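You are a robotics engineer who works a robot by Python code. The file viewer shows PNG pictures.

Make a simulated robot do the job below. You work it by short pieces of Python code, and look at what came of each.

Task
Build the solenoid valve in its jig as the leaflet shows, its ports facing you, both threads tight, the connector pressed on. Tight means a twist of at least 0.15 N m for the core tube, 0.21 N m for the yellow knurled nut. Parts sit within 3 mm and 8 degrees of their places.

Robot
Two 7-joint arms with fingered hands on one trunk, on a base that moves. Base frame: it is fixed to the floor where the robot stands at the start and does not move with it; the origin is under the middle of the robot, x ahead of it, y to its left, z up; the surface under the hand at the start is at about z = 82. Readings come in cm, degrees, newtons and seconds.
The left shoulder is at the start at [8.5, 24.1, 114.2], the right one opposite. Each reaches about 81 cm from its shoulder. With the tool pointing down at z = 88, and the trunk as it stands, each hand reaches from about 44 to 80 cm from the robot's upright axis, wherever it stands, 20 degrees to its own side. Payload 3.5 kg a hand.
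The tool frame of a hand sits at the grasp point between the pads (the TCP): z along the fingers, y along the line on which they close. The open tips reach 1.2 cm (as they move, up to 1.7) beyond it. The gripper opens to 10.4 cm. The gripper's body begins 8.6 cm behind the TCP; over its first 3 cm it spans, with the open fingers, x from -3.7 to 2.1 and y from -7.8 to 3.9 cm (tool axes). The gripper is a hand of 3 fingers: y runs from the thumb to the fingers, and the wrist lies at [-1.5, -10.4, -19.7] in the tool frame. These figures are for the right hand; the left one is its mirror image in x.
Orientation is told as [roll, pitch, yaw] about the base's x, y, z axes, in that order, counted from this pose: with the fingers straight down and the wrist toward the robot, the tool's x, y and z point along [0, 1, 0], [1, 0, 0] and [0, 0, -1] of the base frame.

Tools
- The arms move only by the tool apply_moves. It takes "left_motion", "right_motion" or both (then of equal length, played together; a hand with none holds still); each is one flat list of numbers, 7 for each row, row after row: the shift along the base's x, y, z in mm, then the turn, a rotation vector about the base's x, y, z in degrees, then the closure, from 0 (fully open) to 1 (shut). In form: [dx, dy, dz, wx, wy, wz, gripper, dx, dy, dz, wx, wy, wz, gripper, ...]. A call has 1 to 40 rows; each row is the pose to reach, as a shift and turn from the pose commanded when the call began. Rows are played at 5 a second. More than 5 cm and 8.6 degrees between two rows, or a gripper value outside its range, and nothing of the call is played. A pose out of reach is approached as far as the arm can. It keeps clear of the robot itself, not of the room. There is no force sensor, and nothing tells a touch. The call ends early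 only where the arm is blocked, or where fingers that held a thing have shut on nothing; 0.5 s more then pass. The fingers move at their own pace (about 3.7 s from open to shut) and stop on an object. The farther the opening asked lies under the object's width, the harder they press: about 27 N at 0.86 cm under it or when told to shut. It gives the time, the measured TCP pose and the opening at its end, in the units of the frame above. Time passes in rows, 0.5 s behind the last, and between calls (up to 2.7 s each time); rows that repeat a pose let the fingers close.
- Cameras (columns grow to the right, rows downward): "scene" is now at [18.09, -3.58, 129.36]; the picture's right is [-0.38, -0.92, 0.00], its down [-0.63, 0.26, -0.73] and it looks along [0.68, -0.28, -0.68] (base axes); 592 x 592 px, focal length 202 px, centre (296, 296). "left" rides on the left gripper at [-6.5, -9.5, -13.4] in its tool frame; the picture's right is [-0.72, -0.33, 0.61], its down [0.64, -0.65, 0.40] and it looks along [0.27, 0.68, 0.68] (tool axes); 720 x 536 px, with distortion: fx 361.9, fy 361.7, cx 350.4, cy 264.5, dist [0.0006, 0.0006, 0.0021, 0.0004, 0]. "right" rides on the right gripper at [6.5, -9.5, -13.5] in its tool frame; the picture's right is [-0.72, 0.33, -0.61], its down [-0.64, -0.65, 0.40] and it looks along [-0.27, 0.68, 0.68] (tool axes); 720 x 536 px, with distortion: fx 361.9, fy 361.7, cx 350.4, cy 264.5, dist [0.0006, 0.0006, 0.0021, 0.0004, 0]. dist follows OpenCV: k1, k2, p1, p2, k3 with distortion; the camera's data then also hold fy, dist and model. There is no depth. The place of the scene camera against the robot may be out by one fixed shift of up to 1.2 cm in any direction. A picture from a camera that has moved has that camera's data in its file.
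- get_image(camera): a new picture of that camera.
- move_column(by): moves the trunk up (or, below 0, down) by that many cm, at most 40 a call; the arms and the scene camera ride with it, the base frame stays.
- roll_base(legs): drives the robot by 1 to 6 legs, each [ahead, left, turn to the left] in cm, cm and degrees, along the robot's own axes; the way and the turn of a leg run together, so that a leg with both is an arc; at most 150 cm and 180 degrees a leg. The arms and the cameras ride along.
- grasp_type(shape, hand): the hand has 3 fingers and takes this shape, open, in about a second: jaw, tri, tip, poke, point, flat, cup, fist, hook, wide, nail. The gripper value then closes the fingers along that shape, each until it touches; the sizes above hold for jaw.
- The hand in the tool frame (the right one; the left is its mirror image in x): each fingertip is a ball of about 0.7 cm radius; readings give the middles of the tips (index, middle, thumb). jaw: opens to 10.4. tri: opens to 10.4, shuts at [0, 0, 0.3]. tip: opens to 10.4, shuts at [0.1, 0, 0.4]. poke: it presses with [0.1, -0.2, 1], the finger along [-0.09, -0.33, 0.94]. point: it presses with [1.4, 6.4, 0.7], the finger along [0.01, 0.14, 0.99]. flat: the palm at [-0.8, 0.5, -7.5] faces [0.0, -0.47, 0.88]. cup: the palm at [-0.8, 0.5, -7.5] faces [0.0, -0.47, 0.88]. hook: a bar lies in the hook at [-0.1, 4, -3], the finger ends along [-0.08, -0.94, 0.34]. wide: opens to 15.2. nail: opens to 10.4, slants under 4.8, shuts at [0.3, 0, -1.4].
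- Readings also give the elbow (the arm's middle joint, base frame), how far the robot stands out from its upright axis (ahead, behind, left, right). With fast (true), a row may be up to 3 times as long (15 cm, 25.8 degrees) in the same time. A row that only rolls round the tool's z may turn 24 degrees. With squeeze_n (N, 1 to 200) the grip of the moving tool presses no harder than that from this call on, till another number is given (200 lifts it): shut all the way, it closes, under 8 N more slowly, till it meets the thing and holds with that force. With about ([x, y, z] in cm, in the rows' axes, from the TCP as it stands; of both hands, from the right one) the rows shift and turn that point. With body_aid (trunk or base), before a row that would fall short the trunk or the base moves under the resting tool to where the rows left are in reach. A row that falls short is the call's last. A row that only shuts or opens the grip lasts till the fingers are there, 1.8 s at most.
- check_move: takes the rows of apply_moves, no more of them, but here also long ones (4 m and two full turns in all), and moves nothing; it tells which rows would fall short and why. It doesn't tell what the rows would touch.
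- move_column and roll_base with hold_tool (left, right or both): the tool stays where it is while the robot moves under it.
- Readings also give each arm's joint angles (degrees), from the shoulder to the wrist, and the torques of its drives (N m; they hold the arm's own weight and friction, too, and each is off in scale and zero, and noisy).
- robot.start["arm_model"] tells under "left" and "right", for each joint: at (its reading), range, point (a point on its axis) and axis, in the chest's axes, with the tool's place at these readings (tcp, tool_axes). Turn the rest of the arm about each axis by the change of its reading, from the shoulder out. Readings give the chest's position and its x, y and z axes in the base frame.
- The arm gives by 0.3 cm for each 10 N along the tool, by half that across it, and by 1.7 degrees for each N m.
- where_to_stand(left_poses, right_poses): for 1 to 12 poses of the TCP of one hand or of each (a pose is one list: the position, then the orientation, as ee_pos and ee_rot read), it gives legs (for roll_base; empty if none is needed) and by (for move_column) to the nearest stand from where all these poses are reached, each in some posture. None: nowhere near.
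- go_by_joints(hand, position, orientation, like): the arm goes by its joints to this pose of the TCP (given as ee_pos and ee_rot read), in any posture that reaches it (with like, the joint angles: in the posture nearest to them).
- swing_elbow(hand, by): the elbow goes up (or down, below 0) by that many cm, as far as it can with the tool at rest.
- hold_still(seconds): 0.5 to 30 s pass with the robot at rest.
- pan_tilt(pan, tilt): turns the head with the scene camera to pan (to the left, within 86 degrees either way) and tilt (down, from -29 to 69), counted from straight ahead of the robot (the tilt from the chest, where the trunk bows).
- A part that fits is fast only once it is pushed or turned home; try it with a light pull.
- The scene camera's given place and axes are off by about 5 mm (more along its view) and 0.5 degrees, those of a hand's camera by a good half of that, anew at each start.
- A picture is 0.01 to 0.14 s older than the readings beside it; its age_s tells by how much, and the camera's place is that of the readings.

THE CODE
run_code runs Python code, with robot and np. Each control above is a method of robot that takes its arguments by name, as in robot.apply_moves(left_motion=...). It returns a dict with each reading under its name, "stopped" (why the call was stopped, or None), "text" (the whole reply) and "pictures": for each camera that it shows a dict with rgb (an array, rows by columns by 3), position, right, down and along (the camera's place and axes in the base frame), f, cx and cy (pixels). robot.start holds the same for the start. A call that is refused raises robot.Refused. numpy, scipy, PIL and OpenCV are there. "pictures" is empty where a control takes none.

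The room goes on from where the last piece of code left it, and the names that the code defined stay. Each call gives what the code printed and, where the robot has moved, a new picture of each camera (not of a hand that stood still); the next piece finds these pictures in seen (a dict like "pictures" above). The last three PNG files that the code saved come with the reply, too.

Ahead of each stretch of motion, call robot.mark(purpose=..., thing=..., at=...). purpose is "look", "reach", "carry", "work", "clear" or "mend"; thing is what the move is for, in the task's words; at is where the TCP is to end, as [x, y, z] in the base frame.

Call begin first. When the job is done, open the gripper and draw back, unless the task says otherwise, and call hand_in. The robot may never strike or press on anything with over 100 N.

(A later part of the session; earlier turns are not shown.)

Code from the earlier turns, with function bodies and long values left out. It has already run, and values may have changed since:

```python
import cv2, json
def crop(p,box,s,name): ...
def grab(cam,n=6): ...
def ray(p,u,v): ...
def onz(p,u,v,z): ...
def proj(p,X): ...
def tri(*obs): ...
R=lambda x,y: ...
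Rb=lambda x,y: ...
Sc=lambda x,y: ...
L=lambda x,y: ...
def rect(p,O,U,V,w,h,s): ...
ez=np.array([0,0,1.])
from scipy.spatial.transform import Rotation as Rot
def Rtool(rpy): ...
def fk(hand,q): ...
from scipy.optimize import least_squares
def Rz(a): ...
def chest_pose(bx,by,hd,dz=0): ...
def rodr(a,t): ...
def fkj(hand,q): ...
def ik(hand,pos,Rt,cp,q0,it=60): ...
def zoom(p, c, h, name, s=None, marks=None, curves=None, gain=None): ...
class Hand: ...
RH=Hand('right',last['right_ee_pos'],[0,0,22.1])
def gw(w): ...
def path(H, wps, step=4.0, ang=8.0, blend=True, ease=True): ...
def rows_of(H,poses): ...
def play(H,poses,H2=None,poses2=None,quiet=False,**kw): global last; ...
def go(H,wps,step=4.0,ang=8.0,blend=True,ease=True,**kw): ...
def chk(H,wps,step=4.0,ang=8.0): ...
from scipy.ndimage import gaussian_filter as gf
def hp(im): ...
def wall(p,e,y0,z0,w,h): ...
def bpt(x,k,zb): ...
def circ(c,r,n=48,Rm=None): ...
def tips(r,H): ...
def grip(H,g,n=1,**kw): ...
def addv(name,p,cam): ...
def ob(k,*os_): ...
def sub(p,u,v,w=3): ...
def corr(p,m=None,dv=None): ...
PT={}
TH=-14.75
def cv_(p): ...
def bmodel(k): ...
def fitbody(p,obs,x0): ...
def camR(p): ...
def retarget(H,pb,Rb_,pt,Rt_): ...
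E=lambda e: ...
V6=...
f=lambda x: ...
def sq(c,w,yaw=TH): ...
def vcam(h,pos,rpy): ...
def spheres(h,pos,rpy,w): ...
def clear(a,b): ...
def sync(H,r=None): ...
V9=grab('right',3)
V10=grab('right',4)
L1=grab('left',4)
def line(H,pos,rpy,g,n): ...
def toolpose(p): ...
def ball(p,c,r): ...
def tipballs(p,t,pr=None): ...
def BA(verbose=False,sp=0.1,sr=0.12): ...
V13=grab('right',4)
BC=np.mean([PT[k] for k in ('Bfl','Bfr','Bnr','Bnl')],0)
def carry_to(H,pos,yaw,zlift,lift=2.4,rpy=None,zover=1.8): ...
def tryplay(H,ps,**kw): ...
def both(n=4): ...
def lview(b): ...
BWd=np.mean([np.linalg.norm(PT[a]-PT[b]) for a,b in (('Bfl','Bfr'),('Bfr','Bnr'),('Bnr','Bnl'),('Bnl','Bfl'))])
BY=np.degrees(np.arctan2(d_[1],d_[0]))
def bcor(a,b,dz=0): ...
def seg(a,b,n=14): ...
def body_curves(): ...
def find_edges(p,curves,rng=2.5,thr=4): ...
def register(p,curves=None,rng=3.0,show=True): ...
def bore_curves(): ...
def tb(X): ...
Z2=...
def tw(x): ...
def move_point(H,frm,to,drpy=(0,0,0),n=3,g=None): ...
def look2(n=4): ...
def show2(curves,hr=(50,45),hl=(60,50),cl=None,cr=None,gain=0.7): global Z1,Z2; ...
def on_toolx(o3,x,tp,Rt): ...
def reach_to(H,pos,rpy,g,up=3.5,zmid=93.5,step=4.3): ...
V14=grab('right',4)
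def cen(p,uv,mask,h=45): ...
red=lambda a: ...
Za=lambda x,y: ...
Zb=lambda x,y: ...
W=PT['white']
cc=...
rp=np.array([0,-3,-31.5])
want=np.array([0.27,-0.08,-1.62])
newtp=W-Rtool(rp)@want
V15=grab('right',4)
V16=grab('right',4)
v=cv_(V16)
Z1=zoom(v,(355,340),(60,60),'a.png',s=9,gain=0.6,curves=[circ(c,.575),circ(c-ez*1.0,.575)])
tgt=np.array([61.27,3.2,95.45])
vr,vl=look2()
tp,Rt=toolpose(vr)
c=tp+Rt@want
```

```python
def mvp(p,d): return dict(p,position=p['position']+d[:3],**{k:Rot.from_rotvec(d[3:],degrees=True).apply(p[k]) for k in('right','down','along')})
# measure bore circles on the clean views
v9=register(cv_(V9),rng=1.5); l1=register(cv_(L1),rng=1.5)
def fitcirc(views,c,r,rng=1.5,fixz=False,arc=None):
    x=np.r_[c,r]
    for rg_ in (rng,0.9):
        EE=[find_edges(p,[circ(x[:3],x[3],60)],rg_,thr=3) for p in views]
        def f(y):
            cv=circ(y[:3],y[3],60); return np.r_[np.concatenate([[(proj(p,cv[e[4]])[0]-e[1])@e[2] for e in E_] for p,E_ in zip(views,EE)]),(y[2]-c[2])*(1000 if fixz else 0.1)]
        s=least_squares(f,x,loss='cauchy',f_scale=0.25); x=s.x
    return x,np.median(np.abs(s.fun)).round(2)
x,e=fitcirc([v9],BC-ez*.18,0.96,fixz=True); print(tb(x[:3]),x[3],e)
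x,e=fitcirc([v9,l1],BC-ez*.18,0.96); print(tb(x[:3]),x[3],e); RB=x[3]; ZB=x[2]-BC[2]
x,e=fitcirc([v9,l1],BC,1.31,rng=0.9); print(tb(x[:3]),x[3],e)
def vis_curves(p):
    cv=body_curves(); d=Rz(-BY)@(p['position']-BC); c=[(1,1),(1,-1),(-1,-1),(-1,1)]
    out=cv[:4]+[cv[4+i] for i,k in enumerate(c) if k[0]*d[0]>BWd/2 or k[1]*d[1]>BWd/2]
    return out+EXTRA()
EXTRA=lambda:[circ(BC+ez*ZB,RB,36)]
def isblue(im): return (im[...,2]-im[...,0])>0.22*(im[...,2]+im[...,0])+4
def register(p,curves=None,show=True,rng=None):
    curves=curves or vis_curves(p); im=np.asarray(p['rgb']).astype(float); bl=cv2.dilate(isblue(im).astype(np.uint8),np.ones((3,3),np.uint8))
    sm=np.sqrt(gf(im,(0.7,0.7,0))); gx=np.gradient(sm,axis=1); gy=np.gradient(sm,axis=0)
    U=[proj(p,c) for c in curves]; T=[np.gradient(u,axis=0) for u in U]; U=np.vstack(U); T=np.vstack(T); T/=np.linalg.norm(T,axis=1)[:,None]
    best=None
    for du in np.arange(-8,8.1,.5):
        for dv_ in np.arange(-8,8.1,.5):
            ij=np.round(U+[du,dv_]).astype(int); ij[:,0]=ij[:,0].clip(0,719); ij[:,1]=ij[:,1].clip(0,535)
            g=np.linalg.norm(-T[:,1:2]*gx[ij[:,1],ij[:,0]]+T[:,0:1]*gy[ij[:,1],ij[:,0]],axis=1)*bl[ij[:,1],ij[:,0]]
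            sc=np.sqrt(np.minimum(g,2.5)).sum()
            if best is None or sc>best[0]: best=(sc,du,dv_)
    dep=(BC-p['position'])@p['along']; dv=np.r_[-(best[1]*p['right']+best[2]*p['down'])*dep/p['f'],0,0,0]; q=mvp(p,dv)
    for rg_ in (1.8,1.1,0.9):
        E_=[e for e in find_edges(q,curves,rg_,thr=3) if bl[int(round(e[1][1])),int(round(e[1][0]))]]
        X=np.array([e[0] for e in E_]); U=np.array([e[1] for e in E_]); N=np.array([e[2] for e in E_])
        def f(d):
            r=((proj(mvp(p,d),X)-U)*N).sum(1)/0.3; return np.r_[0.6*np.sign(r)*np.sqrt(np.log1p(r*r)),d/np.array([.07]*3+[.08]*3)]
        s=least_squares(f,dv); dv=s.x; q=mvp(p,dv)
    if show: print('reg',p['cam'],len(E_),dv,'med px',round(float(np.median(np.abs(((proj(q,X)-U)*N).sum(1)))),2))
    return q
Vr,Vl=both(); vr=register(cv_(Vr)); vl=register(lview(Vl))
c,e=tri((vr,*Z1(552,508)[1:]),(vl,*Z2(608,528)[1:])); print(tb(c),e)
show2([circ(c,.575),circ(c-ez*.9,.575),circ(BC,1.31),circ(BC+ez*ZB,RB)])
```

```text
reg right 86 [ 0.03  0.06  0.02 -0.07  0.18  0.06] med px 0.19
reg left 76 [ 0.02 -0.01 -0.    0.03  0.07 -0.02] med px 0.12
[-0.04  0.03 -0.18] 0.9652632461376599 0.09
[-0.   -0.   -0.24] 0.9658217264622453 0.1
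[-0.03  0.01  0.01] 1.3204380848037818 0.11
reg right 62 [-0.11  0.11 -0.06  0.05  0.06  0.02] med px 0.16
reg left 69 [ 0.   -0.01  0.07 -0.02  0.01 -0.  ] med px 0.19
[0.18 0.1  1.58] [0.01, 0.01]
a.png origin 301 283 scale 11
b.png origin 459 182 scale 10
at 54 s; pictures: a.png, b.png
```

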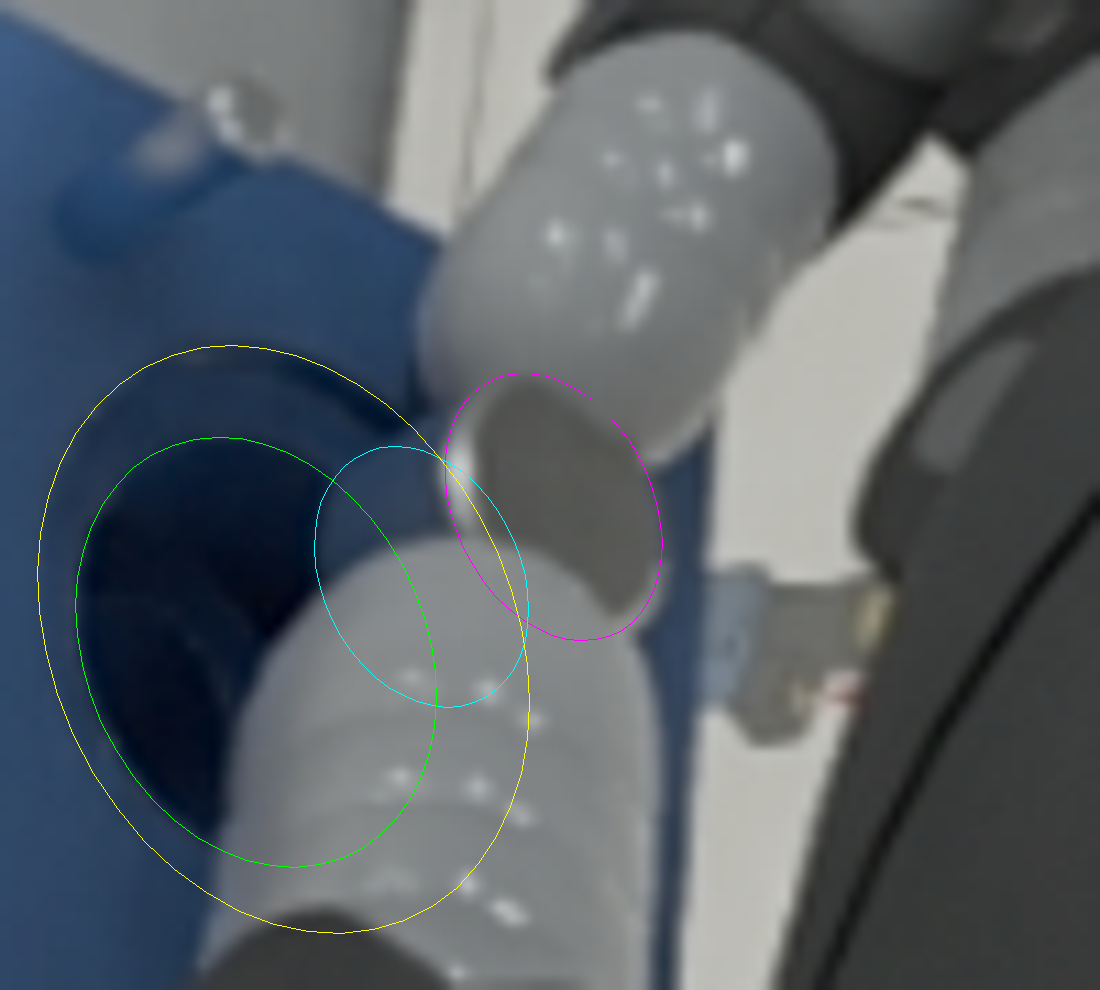

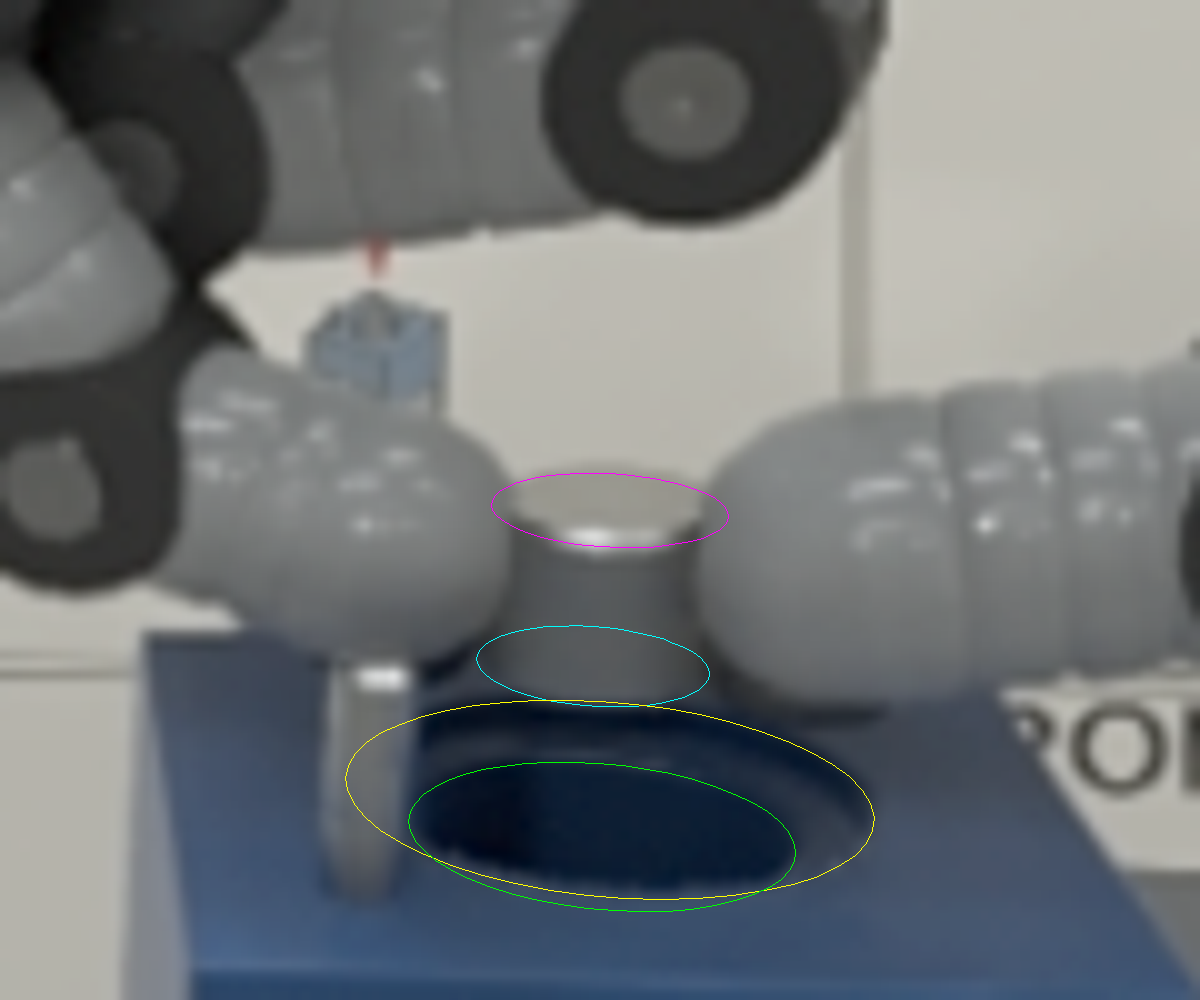

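```python
play(RH,move_point(RH,tw([0.18,0.10,1.59]),tw([0,0.02,1.03]),n=3),squeeze_n=2)
vr,vl=look2()
show2([circ(tw([0,0,1.03]),.575),circ(tw([0,0,0.13]),.575),circ(BC,1.31),circ(BC+ez*ZB,RB)])
```

```text
right t 54.8 cmd [61.08  3.17 94.89  0.   -3.   60.    1.  ] 
   meas [61.14, 3.24, 95.04] [0.0, -3.2, 59.8] w 0.71 
   tips [[0.28, 0.95, -1.26], [-0.74, -0.38, -5.18], [0.19, -1.39, -1.45]] 
   q [44.6, 37.2, -82.9, 98.9, 23.3, -41.2, 41.6] tq [10.06, 1.36, 4.56, 1.93, -0.13, 0.42, -0.02] elbow [52.9, -33.84, 122.8]
reg right 53 [-0.11  0.06 -0.01  0.04  0.06  0.03] med px 0.18
reg left 57 [-0.    0.   -0.    0.01  0.   -0.  ] med px 0.2
a.png origin 302 281 scale 11
b.png origin 461 192 scale 10
at 55 s; pictures: scene, right, a.png, b.png
```

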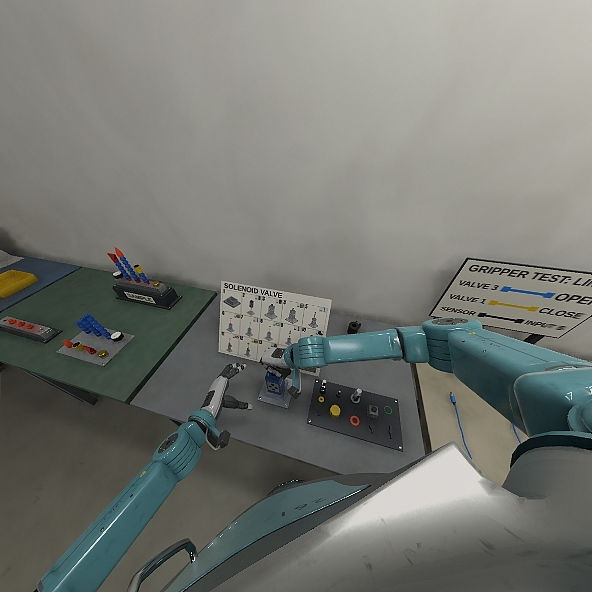

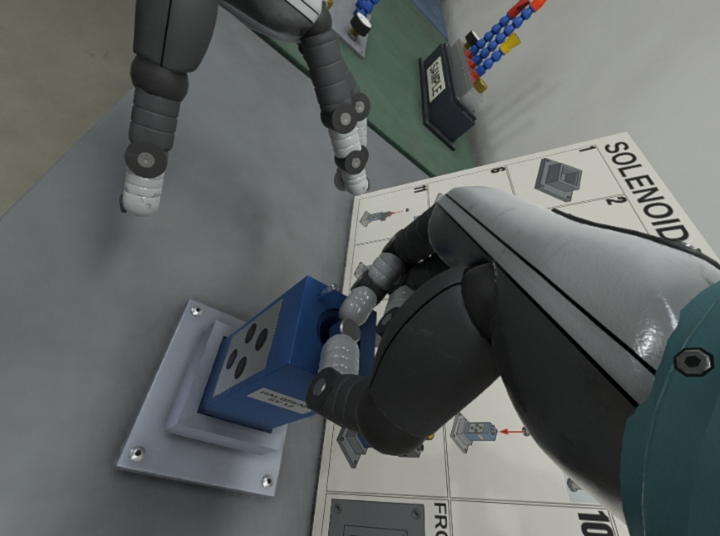

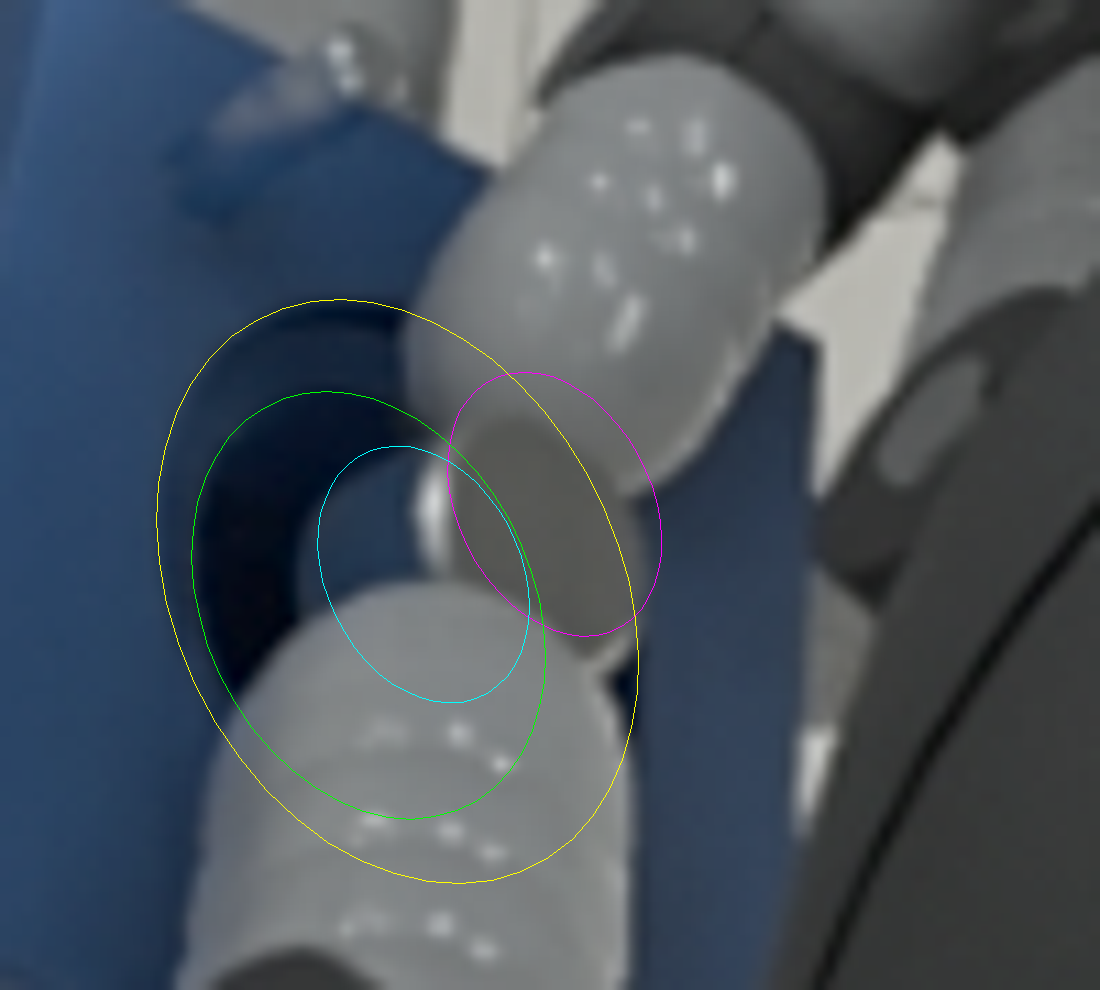

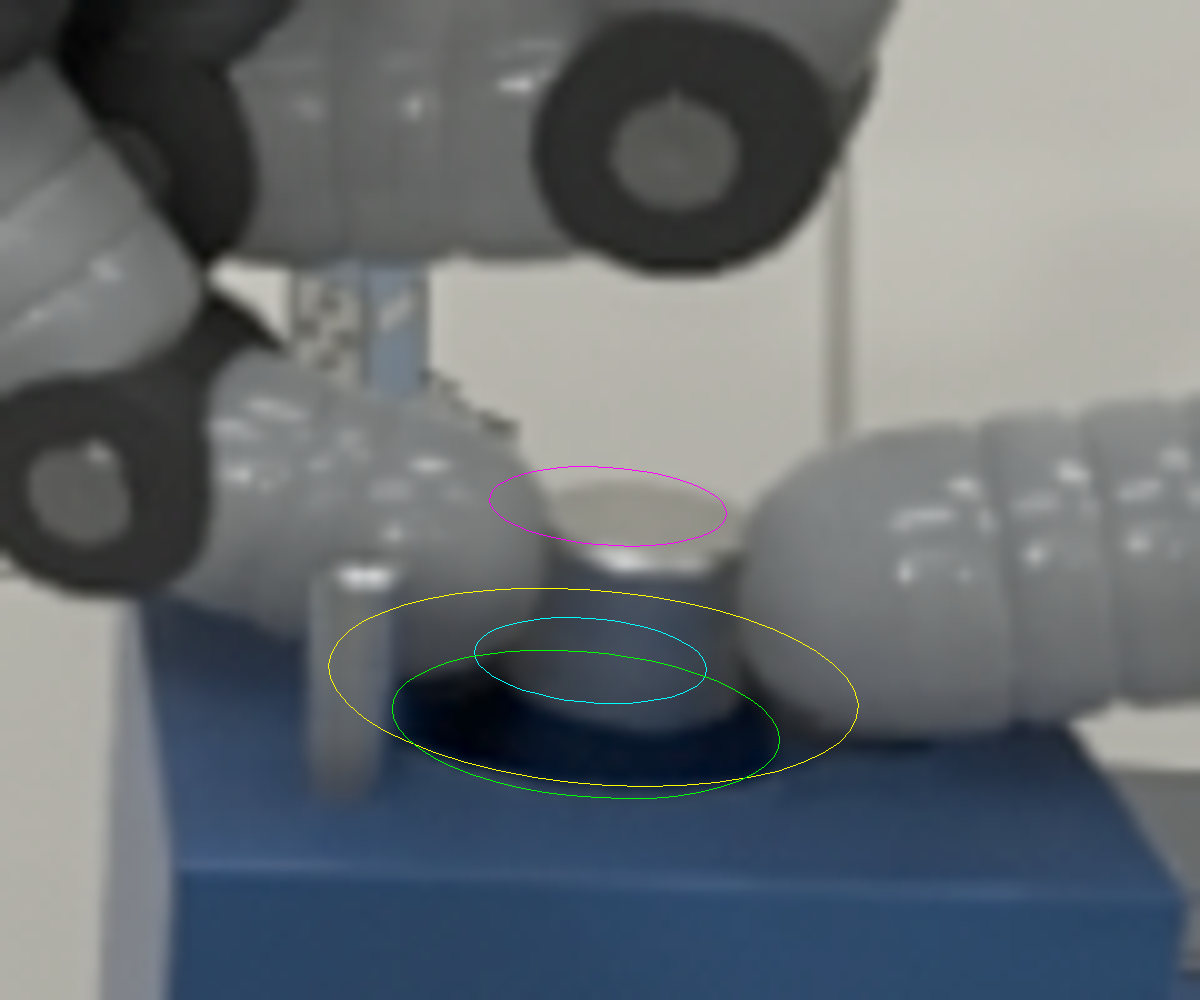

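```python
c,e=tri(Z1(530,544),Z2(643,529)); print(tb(c),e)
o=tb(c); play(RH,move_point(RH,tw([o[0],o[1]*0.75,0]),tw([0,0,0.04]),n=2))
vr,vl=look2()
show2([circ(tw([0,0,0.98]),.575),circ(tw([0,0,0.08]),.575),circ(BC,1.31),circ(BC+ez*ZB,RB)])
```

```text
[-0.04 -0.18  0.92] [0.01, 0.01]
right t 55.3 cmd [61.15  3.29 94.93  0.   -3.   60.    1.  ] 
   meas [61.2, 3.31, 94.94] [0.0, -3.1, 59.8] w 0.71 
   tips [[0.28, 0.95, -1.26], [-0.74, -0.38, -5.18], [0.19, -1.39, -1.45]] 
   q [44.7, 37.0, -82.9, 98.6, 23.6, -41.2, 41.5] tq [10.59, 0.84, 4.54, 1.76, -0.19, 0.63, -0.04] elbow [53.02, -33.87, 122.99]
reg right 55 [-0.06  0.16 -0.02  0.06  0.03  0.02] med px 0.14
reg left 56 [ 0.    0.01 -0.    0.01 -0.   -0.  ] med px 0.12
a.png origin 300 284 scale 11
b.png origin 461 193 scale 10
at 55 s; pictures: scene, a.png, b.png
```

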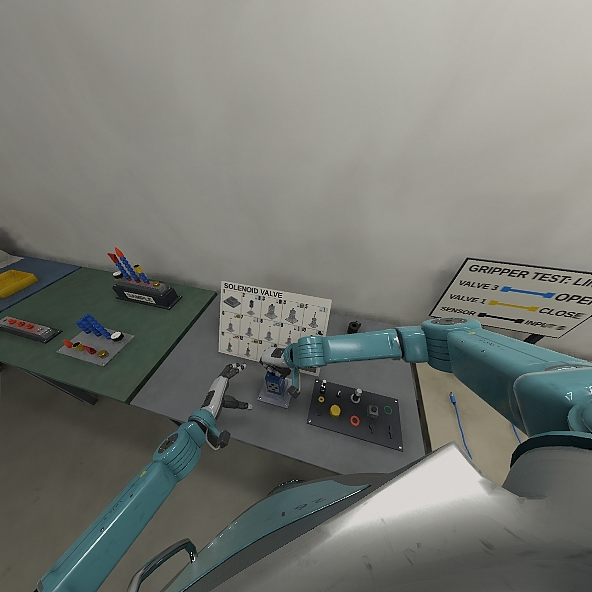

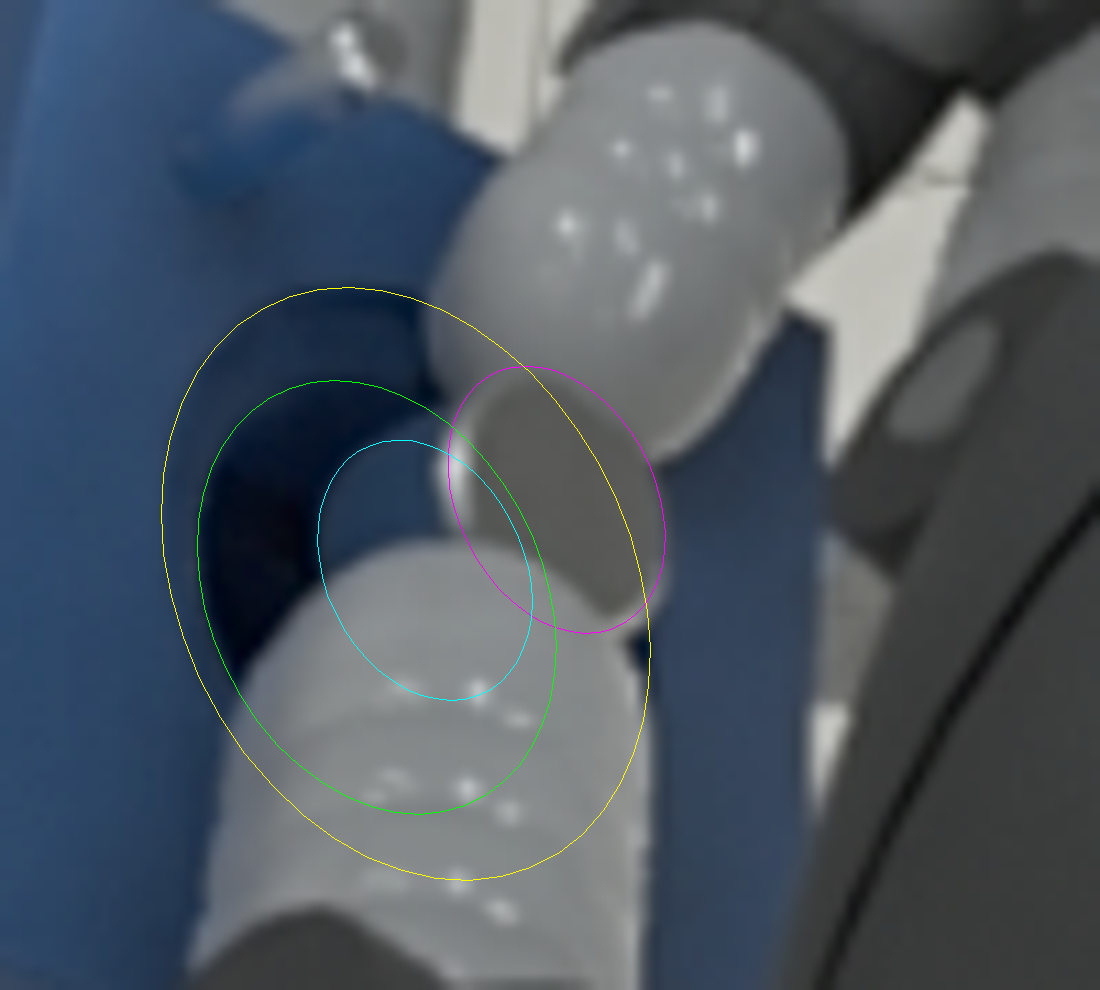

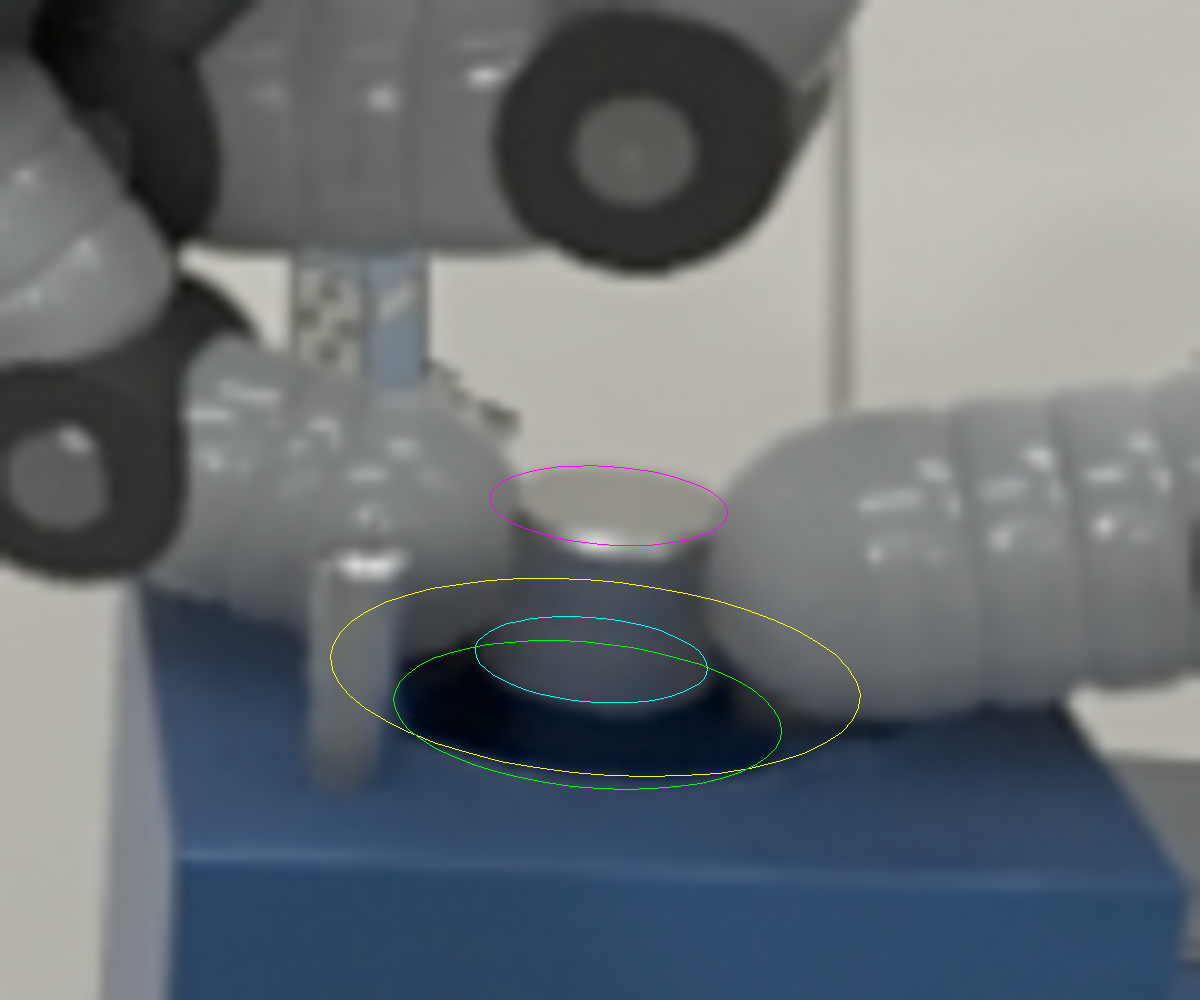

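```python
robot.mark(purpose='clear',thing='white cylinder',at=[float(x) for x in RH.p])
grip(RH,0.82)
vr,vl=look2()
show2([circ(BC-ez*1.35,.65)],gain=0.55)
```

```text
right t 56.5 cmd [61.15  3.29 94.93 -0.   -3.   60.    0.82] 
   meas [61.2, 3.31, 94.95] [0.0, -3.2, 59.8] w 1.85 
   tips [[0.34, 1.54, -1.32], [-0.81, -0.44, -5.13], [0.16, -1.87, -1.53]] 
   q [44.7, 37.0, -82.9, 98.6, 23.6, -41.2, 41.5] tq [10.2, 1.65, 4.55, 2.15, -0.22, 0.5, 0.02] elbow [53.02, -33.87, 122.99]
reg right 69 [-0.07  0.16 -0.03  0.06  0.03  0.  ] med px 0.19
reg left 70 [-0.    0.01  0.04  0.   -0.01 -0.  ] med px 0.2
a.png origin 271 299 scale 11
b.png origin 457 232 scale 10
at 57 s; pictures: scene, right, a.png, b.png
```

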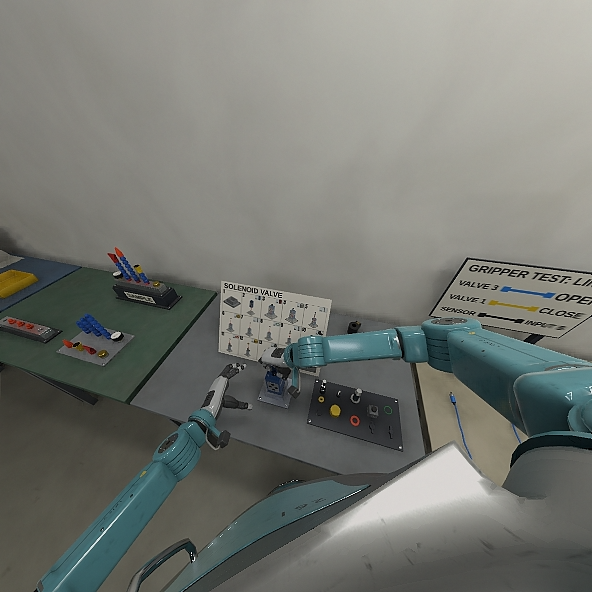

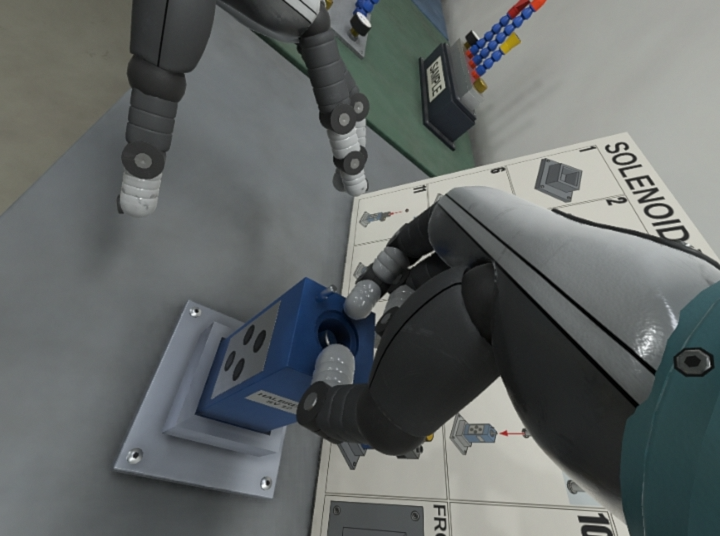

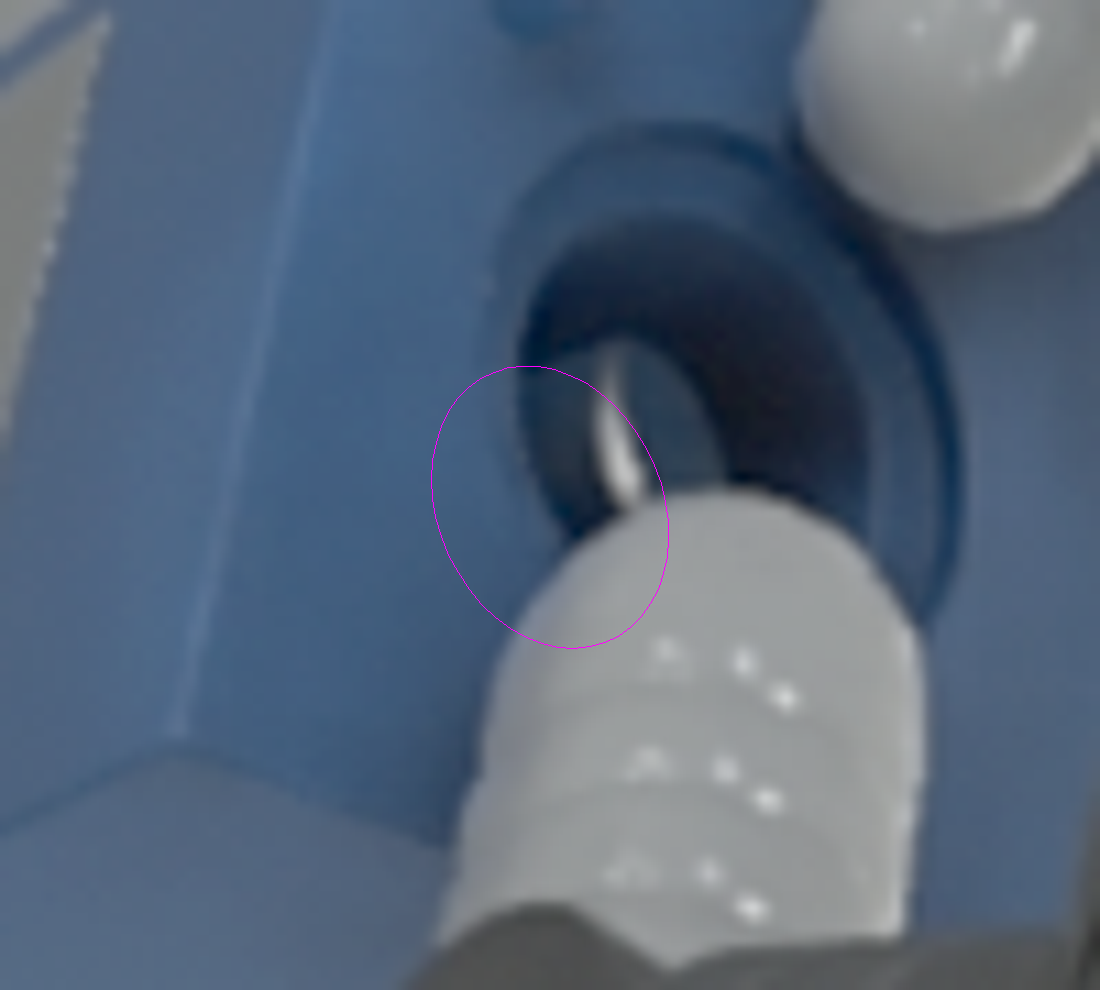

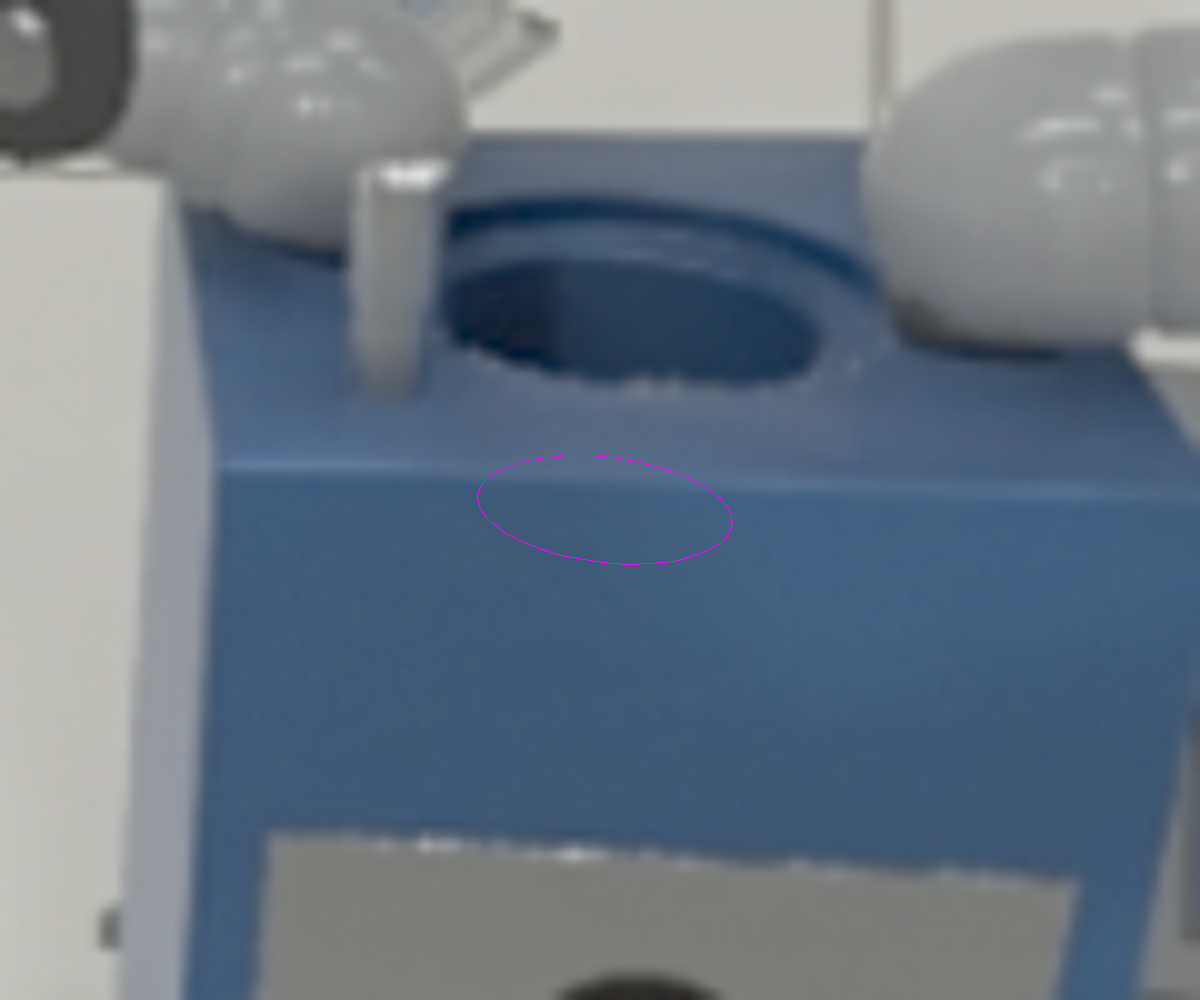

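```python
STK1=vr
robot.mark(purpose='mend',thing='white cylinder',at=[66,6.5,100])
tryplay(RH,path(RH,[(RH.p+ez*3,None,None),((66,6.5,100),(0,3,60),None)],step=2.5))
vr,vl=look2(6); STK2=vr
Z1=zoom(vr,BC-ez*.7,36,'a.png',gain=0.5)
Z2=zoom(vr,BC-ez*.7,36,'b.png',gain=0.5,curves=[circ(BC-ez*1.4,.65),circ(BC-ez*1.4,RB),circ(BC+ez*ZB,RB)])
print(tb(vr['position']))
```

```text
right t 57.9 cmd [ 66.     6.5  100.     0.     3.    60.     0.82] 
   meas [65.84, 6.53, 100.25] [0.3, 3.2, 59.8] w 1.89 
   tips [[0.33, 1.68, -1.35], [-0.85, -0.42, -4.76], [0.17, -1.83, -1.51]] 
   q [58.6, 30.4, -84.4, 90.1, 45.1, -48.7, 31.0] tq [12.57, 0.2, 5.16, 1.2, -0.2, 0.43, 0.01] elbow [56.97, -28.45, 126.79]
reg right 102 [ 0.02  0.01 -0.11  0.02 -0.02 -0.04] med px 0.25
reg left 91 [ 0.03 -0.    0.03  0.01  0.01  0.01] med px 0.11
a.png origin 153 389 scale 13
b.png origin 153 389 scale 13
[-4.48 -2.24 19.  ]
at 58 s; pictures: scene, right, a.png, b.png
```

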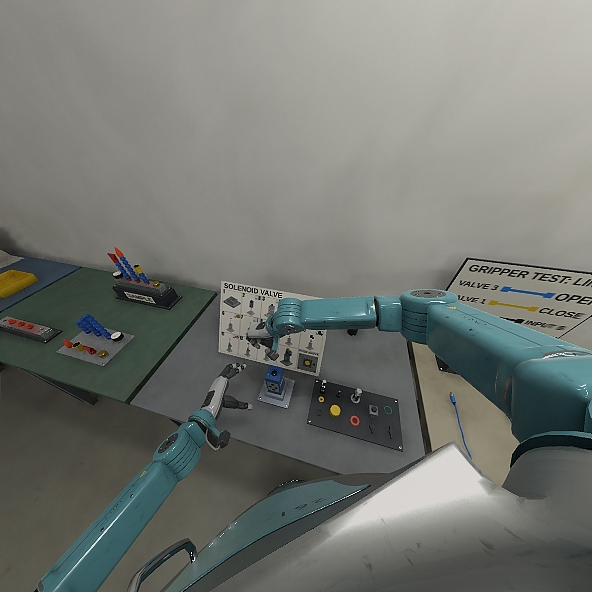

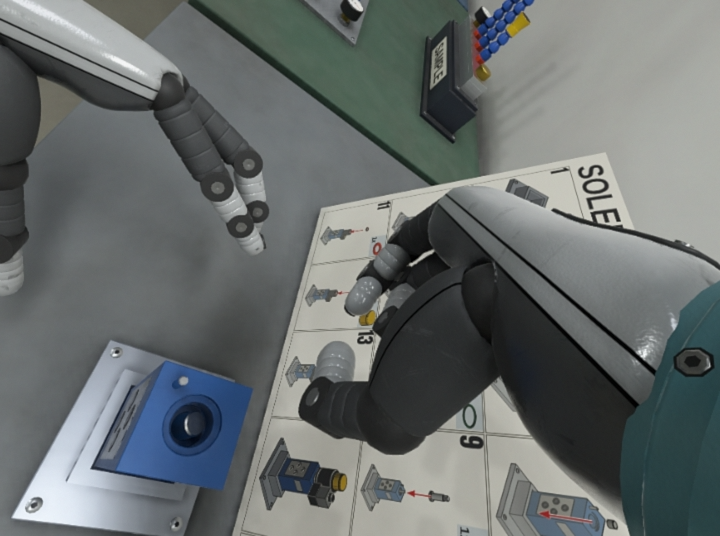

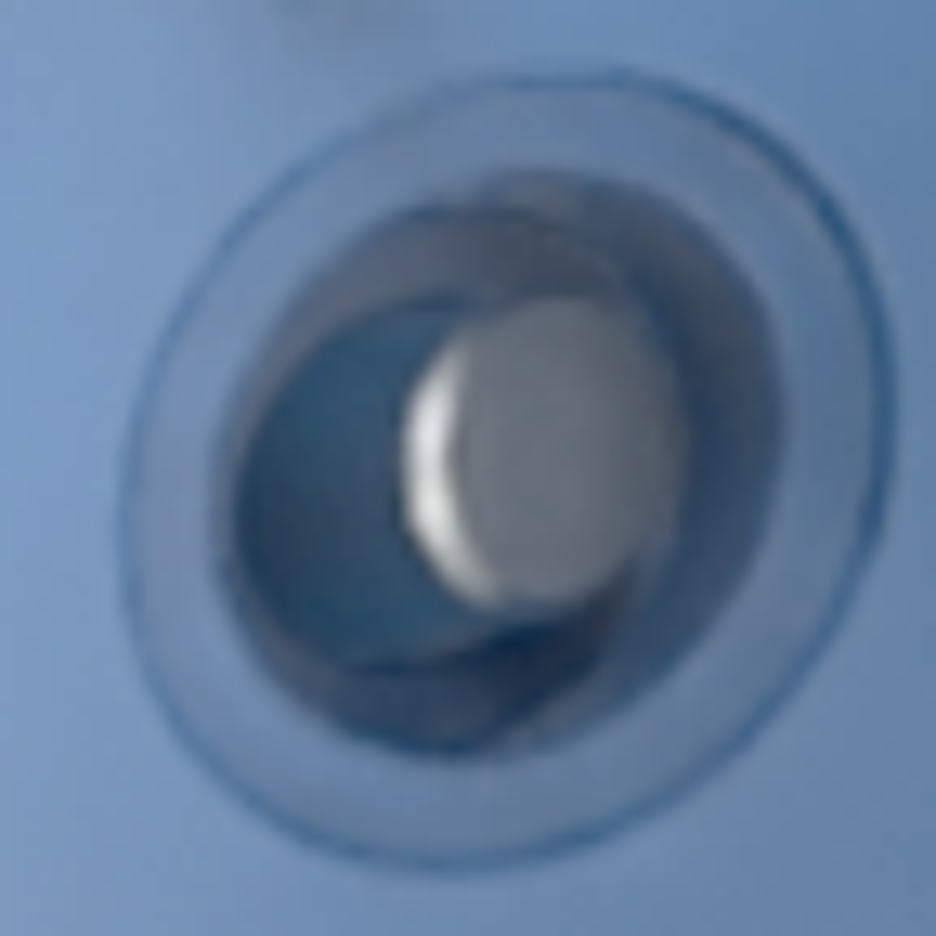

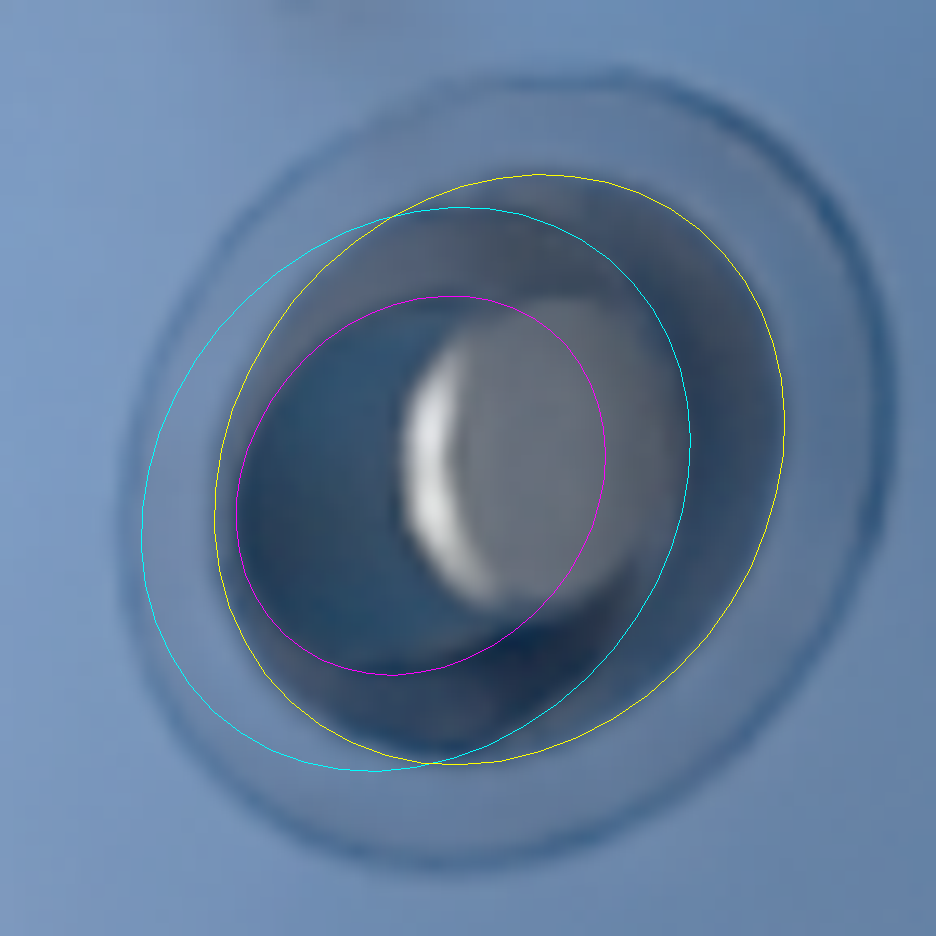

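```python
Zs=lambda x,y:np.array([271+x/11-.5,299+y/11-.5])
o1=[Zs(*q) for q in [(596,420),(603,470),(600,370),(628,338),(675,360),(705,410),(724,465)]]
o2=[np.array(Z1(*q)[1:]) for q in [(403,465),(415,400),(455,338),(520,300),(580,296),(650,330),(688,430),(665,520),(600,592),(520,614),(455,585),(415,530)]]
def cylR(a,b): return Rz(TH)@Rot.from_rotvec([-b,a,0],degrees=True).as_matrix()
def dist_curve(p,cv,pts):
    uv=proj(p,cv); out=[]
    for q in pts:
        i=np.linalg.norm(uv[:-1]-q,axis=1).argmin(); t=uv[i+1]-uv[i-1 if i else -2]; t/=np.linalg.norm(t); out.append((q-uv[i])@[-t[1],t[0]])
    return np.array(out)
f=lambda x:np.r_[dist_curve(STK1,circ(tw(x[:3]),x[5],400,cylR(*x[3:5])),o1),dist_curve(STK2,circ(tw(x[:3]),x[5],400,cylR(*x[3:5])),o2)]
s=least_squares(f,[.3,0,-.8,25,0,.55],diff_step=1e-3); x=s.x; print(x,np.abs(s.fun).max())
Rc=cylR(*x[3:5]); cs=[circ(tw(x[:3]),x[5],60,Rc),circ(tw(x[:3])-Rc[:,2]*.9,x[5],60,Rc),circ(BC-ez*1.4,.65)]
print('bottom ring',[tb(q) for q in cs[1][::15]],'top ring',[tb(q) for q in cs[0][::15]])
zoom(STK2,BC-ez*.7,36,'a.png',gain=0.5,curves=cs); zoom(STK1,BC-ez*.7,36,'b.png',gain=0.5,curves=cs)
ST=PT['spool top']; v=cv_(V6)
zoom(v,ST-ez*4,(50,25),'c.png',s=13,gain=0.7,curves=[circ(ST-ez*z,.6) for z in (0,1.5,3.2,4.7,6.4,7.9)]);
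```

```text
[ 0.26  0.14 -0.86 17.73  9.13  0.57] 0.6119985291918228
bottom ring [array([ 0.53, -0.01, -1.88]), array([-0.04,  0.56, -1.79]), array([-0.55, -0.01, -1.53]), array([ 0.04, -0.56, -1.63])] top ring [array([ 0.8 ,  0.13, -1.03]), array([ 0.23,  0.7 , -0.94]), array([-0.28,  0.13, -0.68]), array([ 0.32, -0.42, -0.79])]
a.png origin 153 389 scale 13
b.png origin 292 304 scale 13
c.png origin 322 420 scale 13
at 58 s; pictures: a.png, b.png, c.png
```

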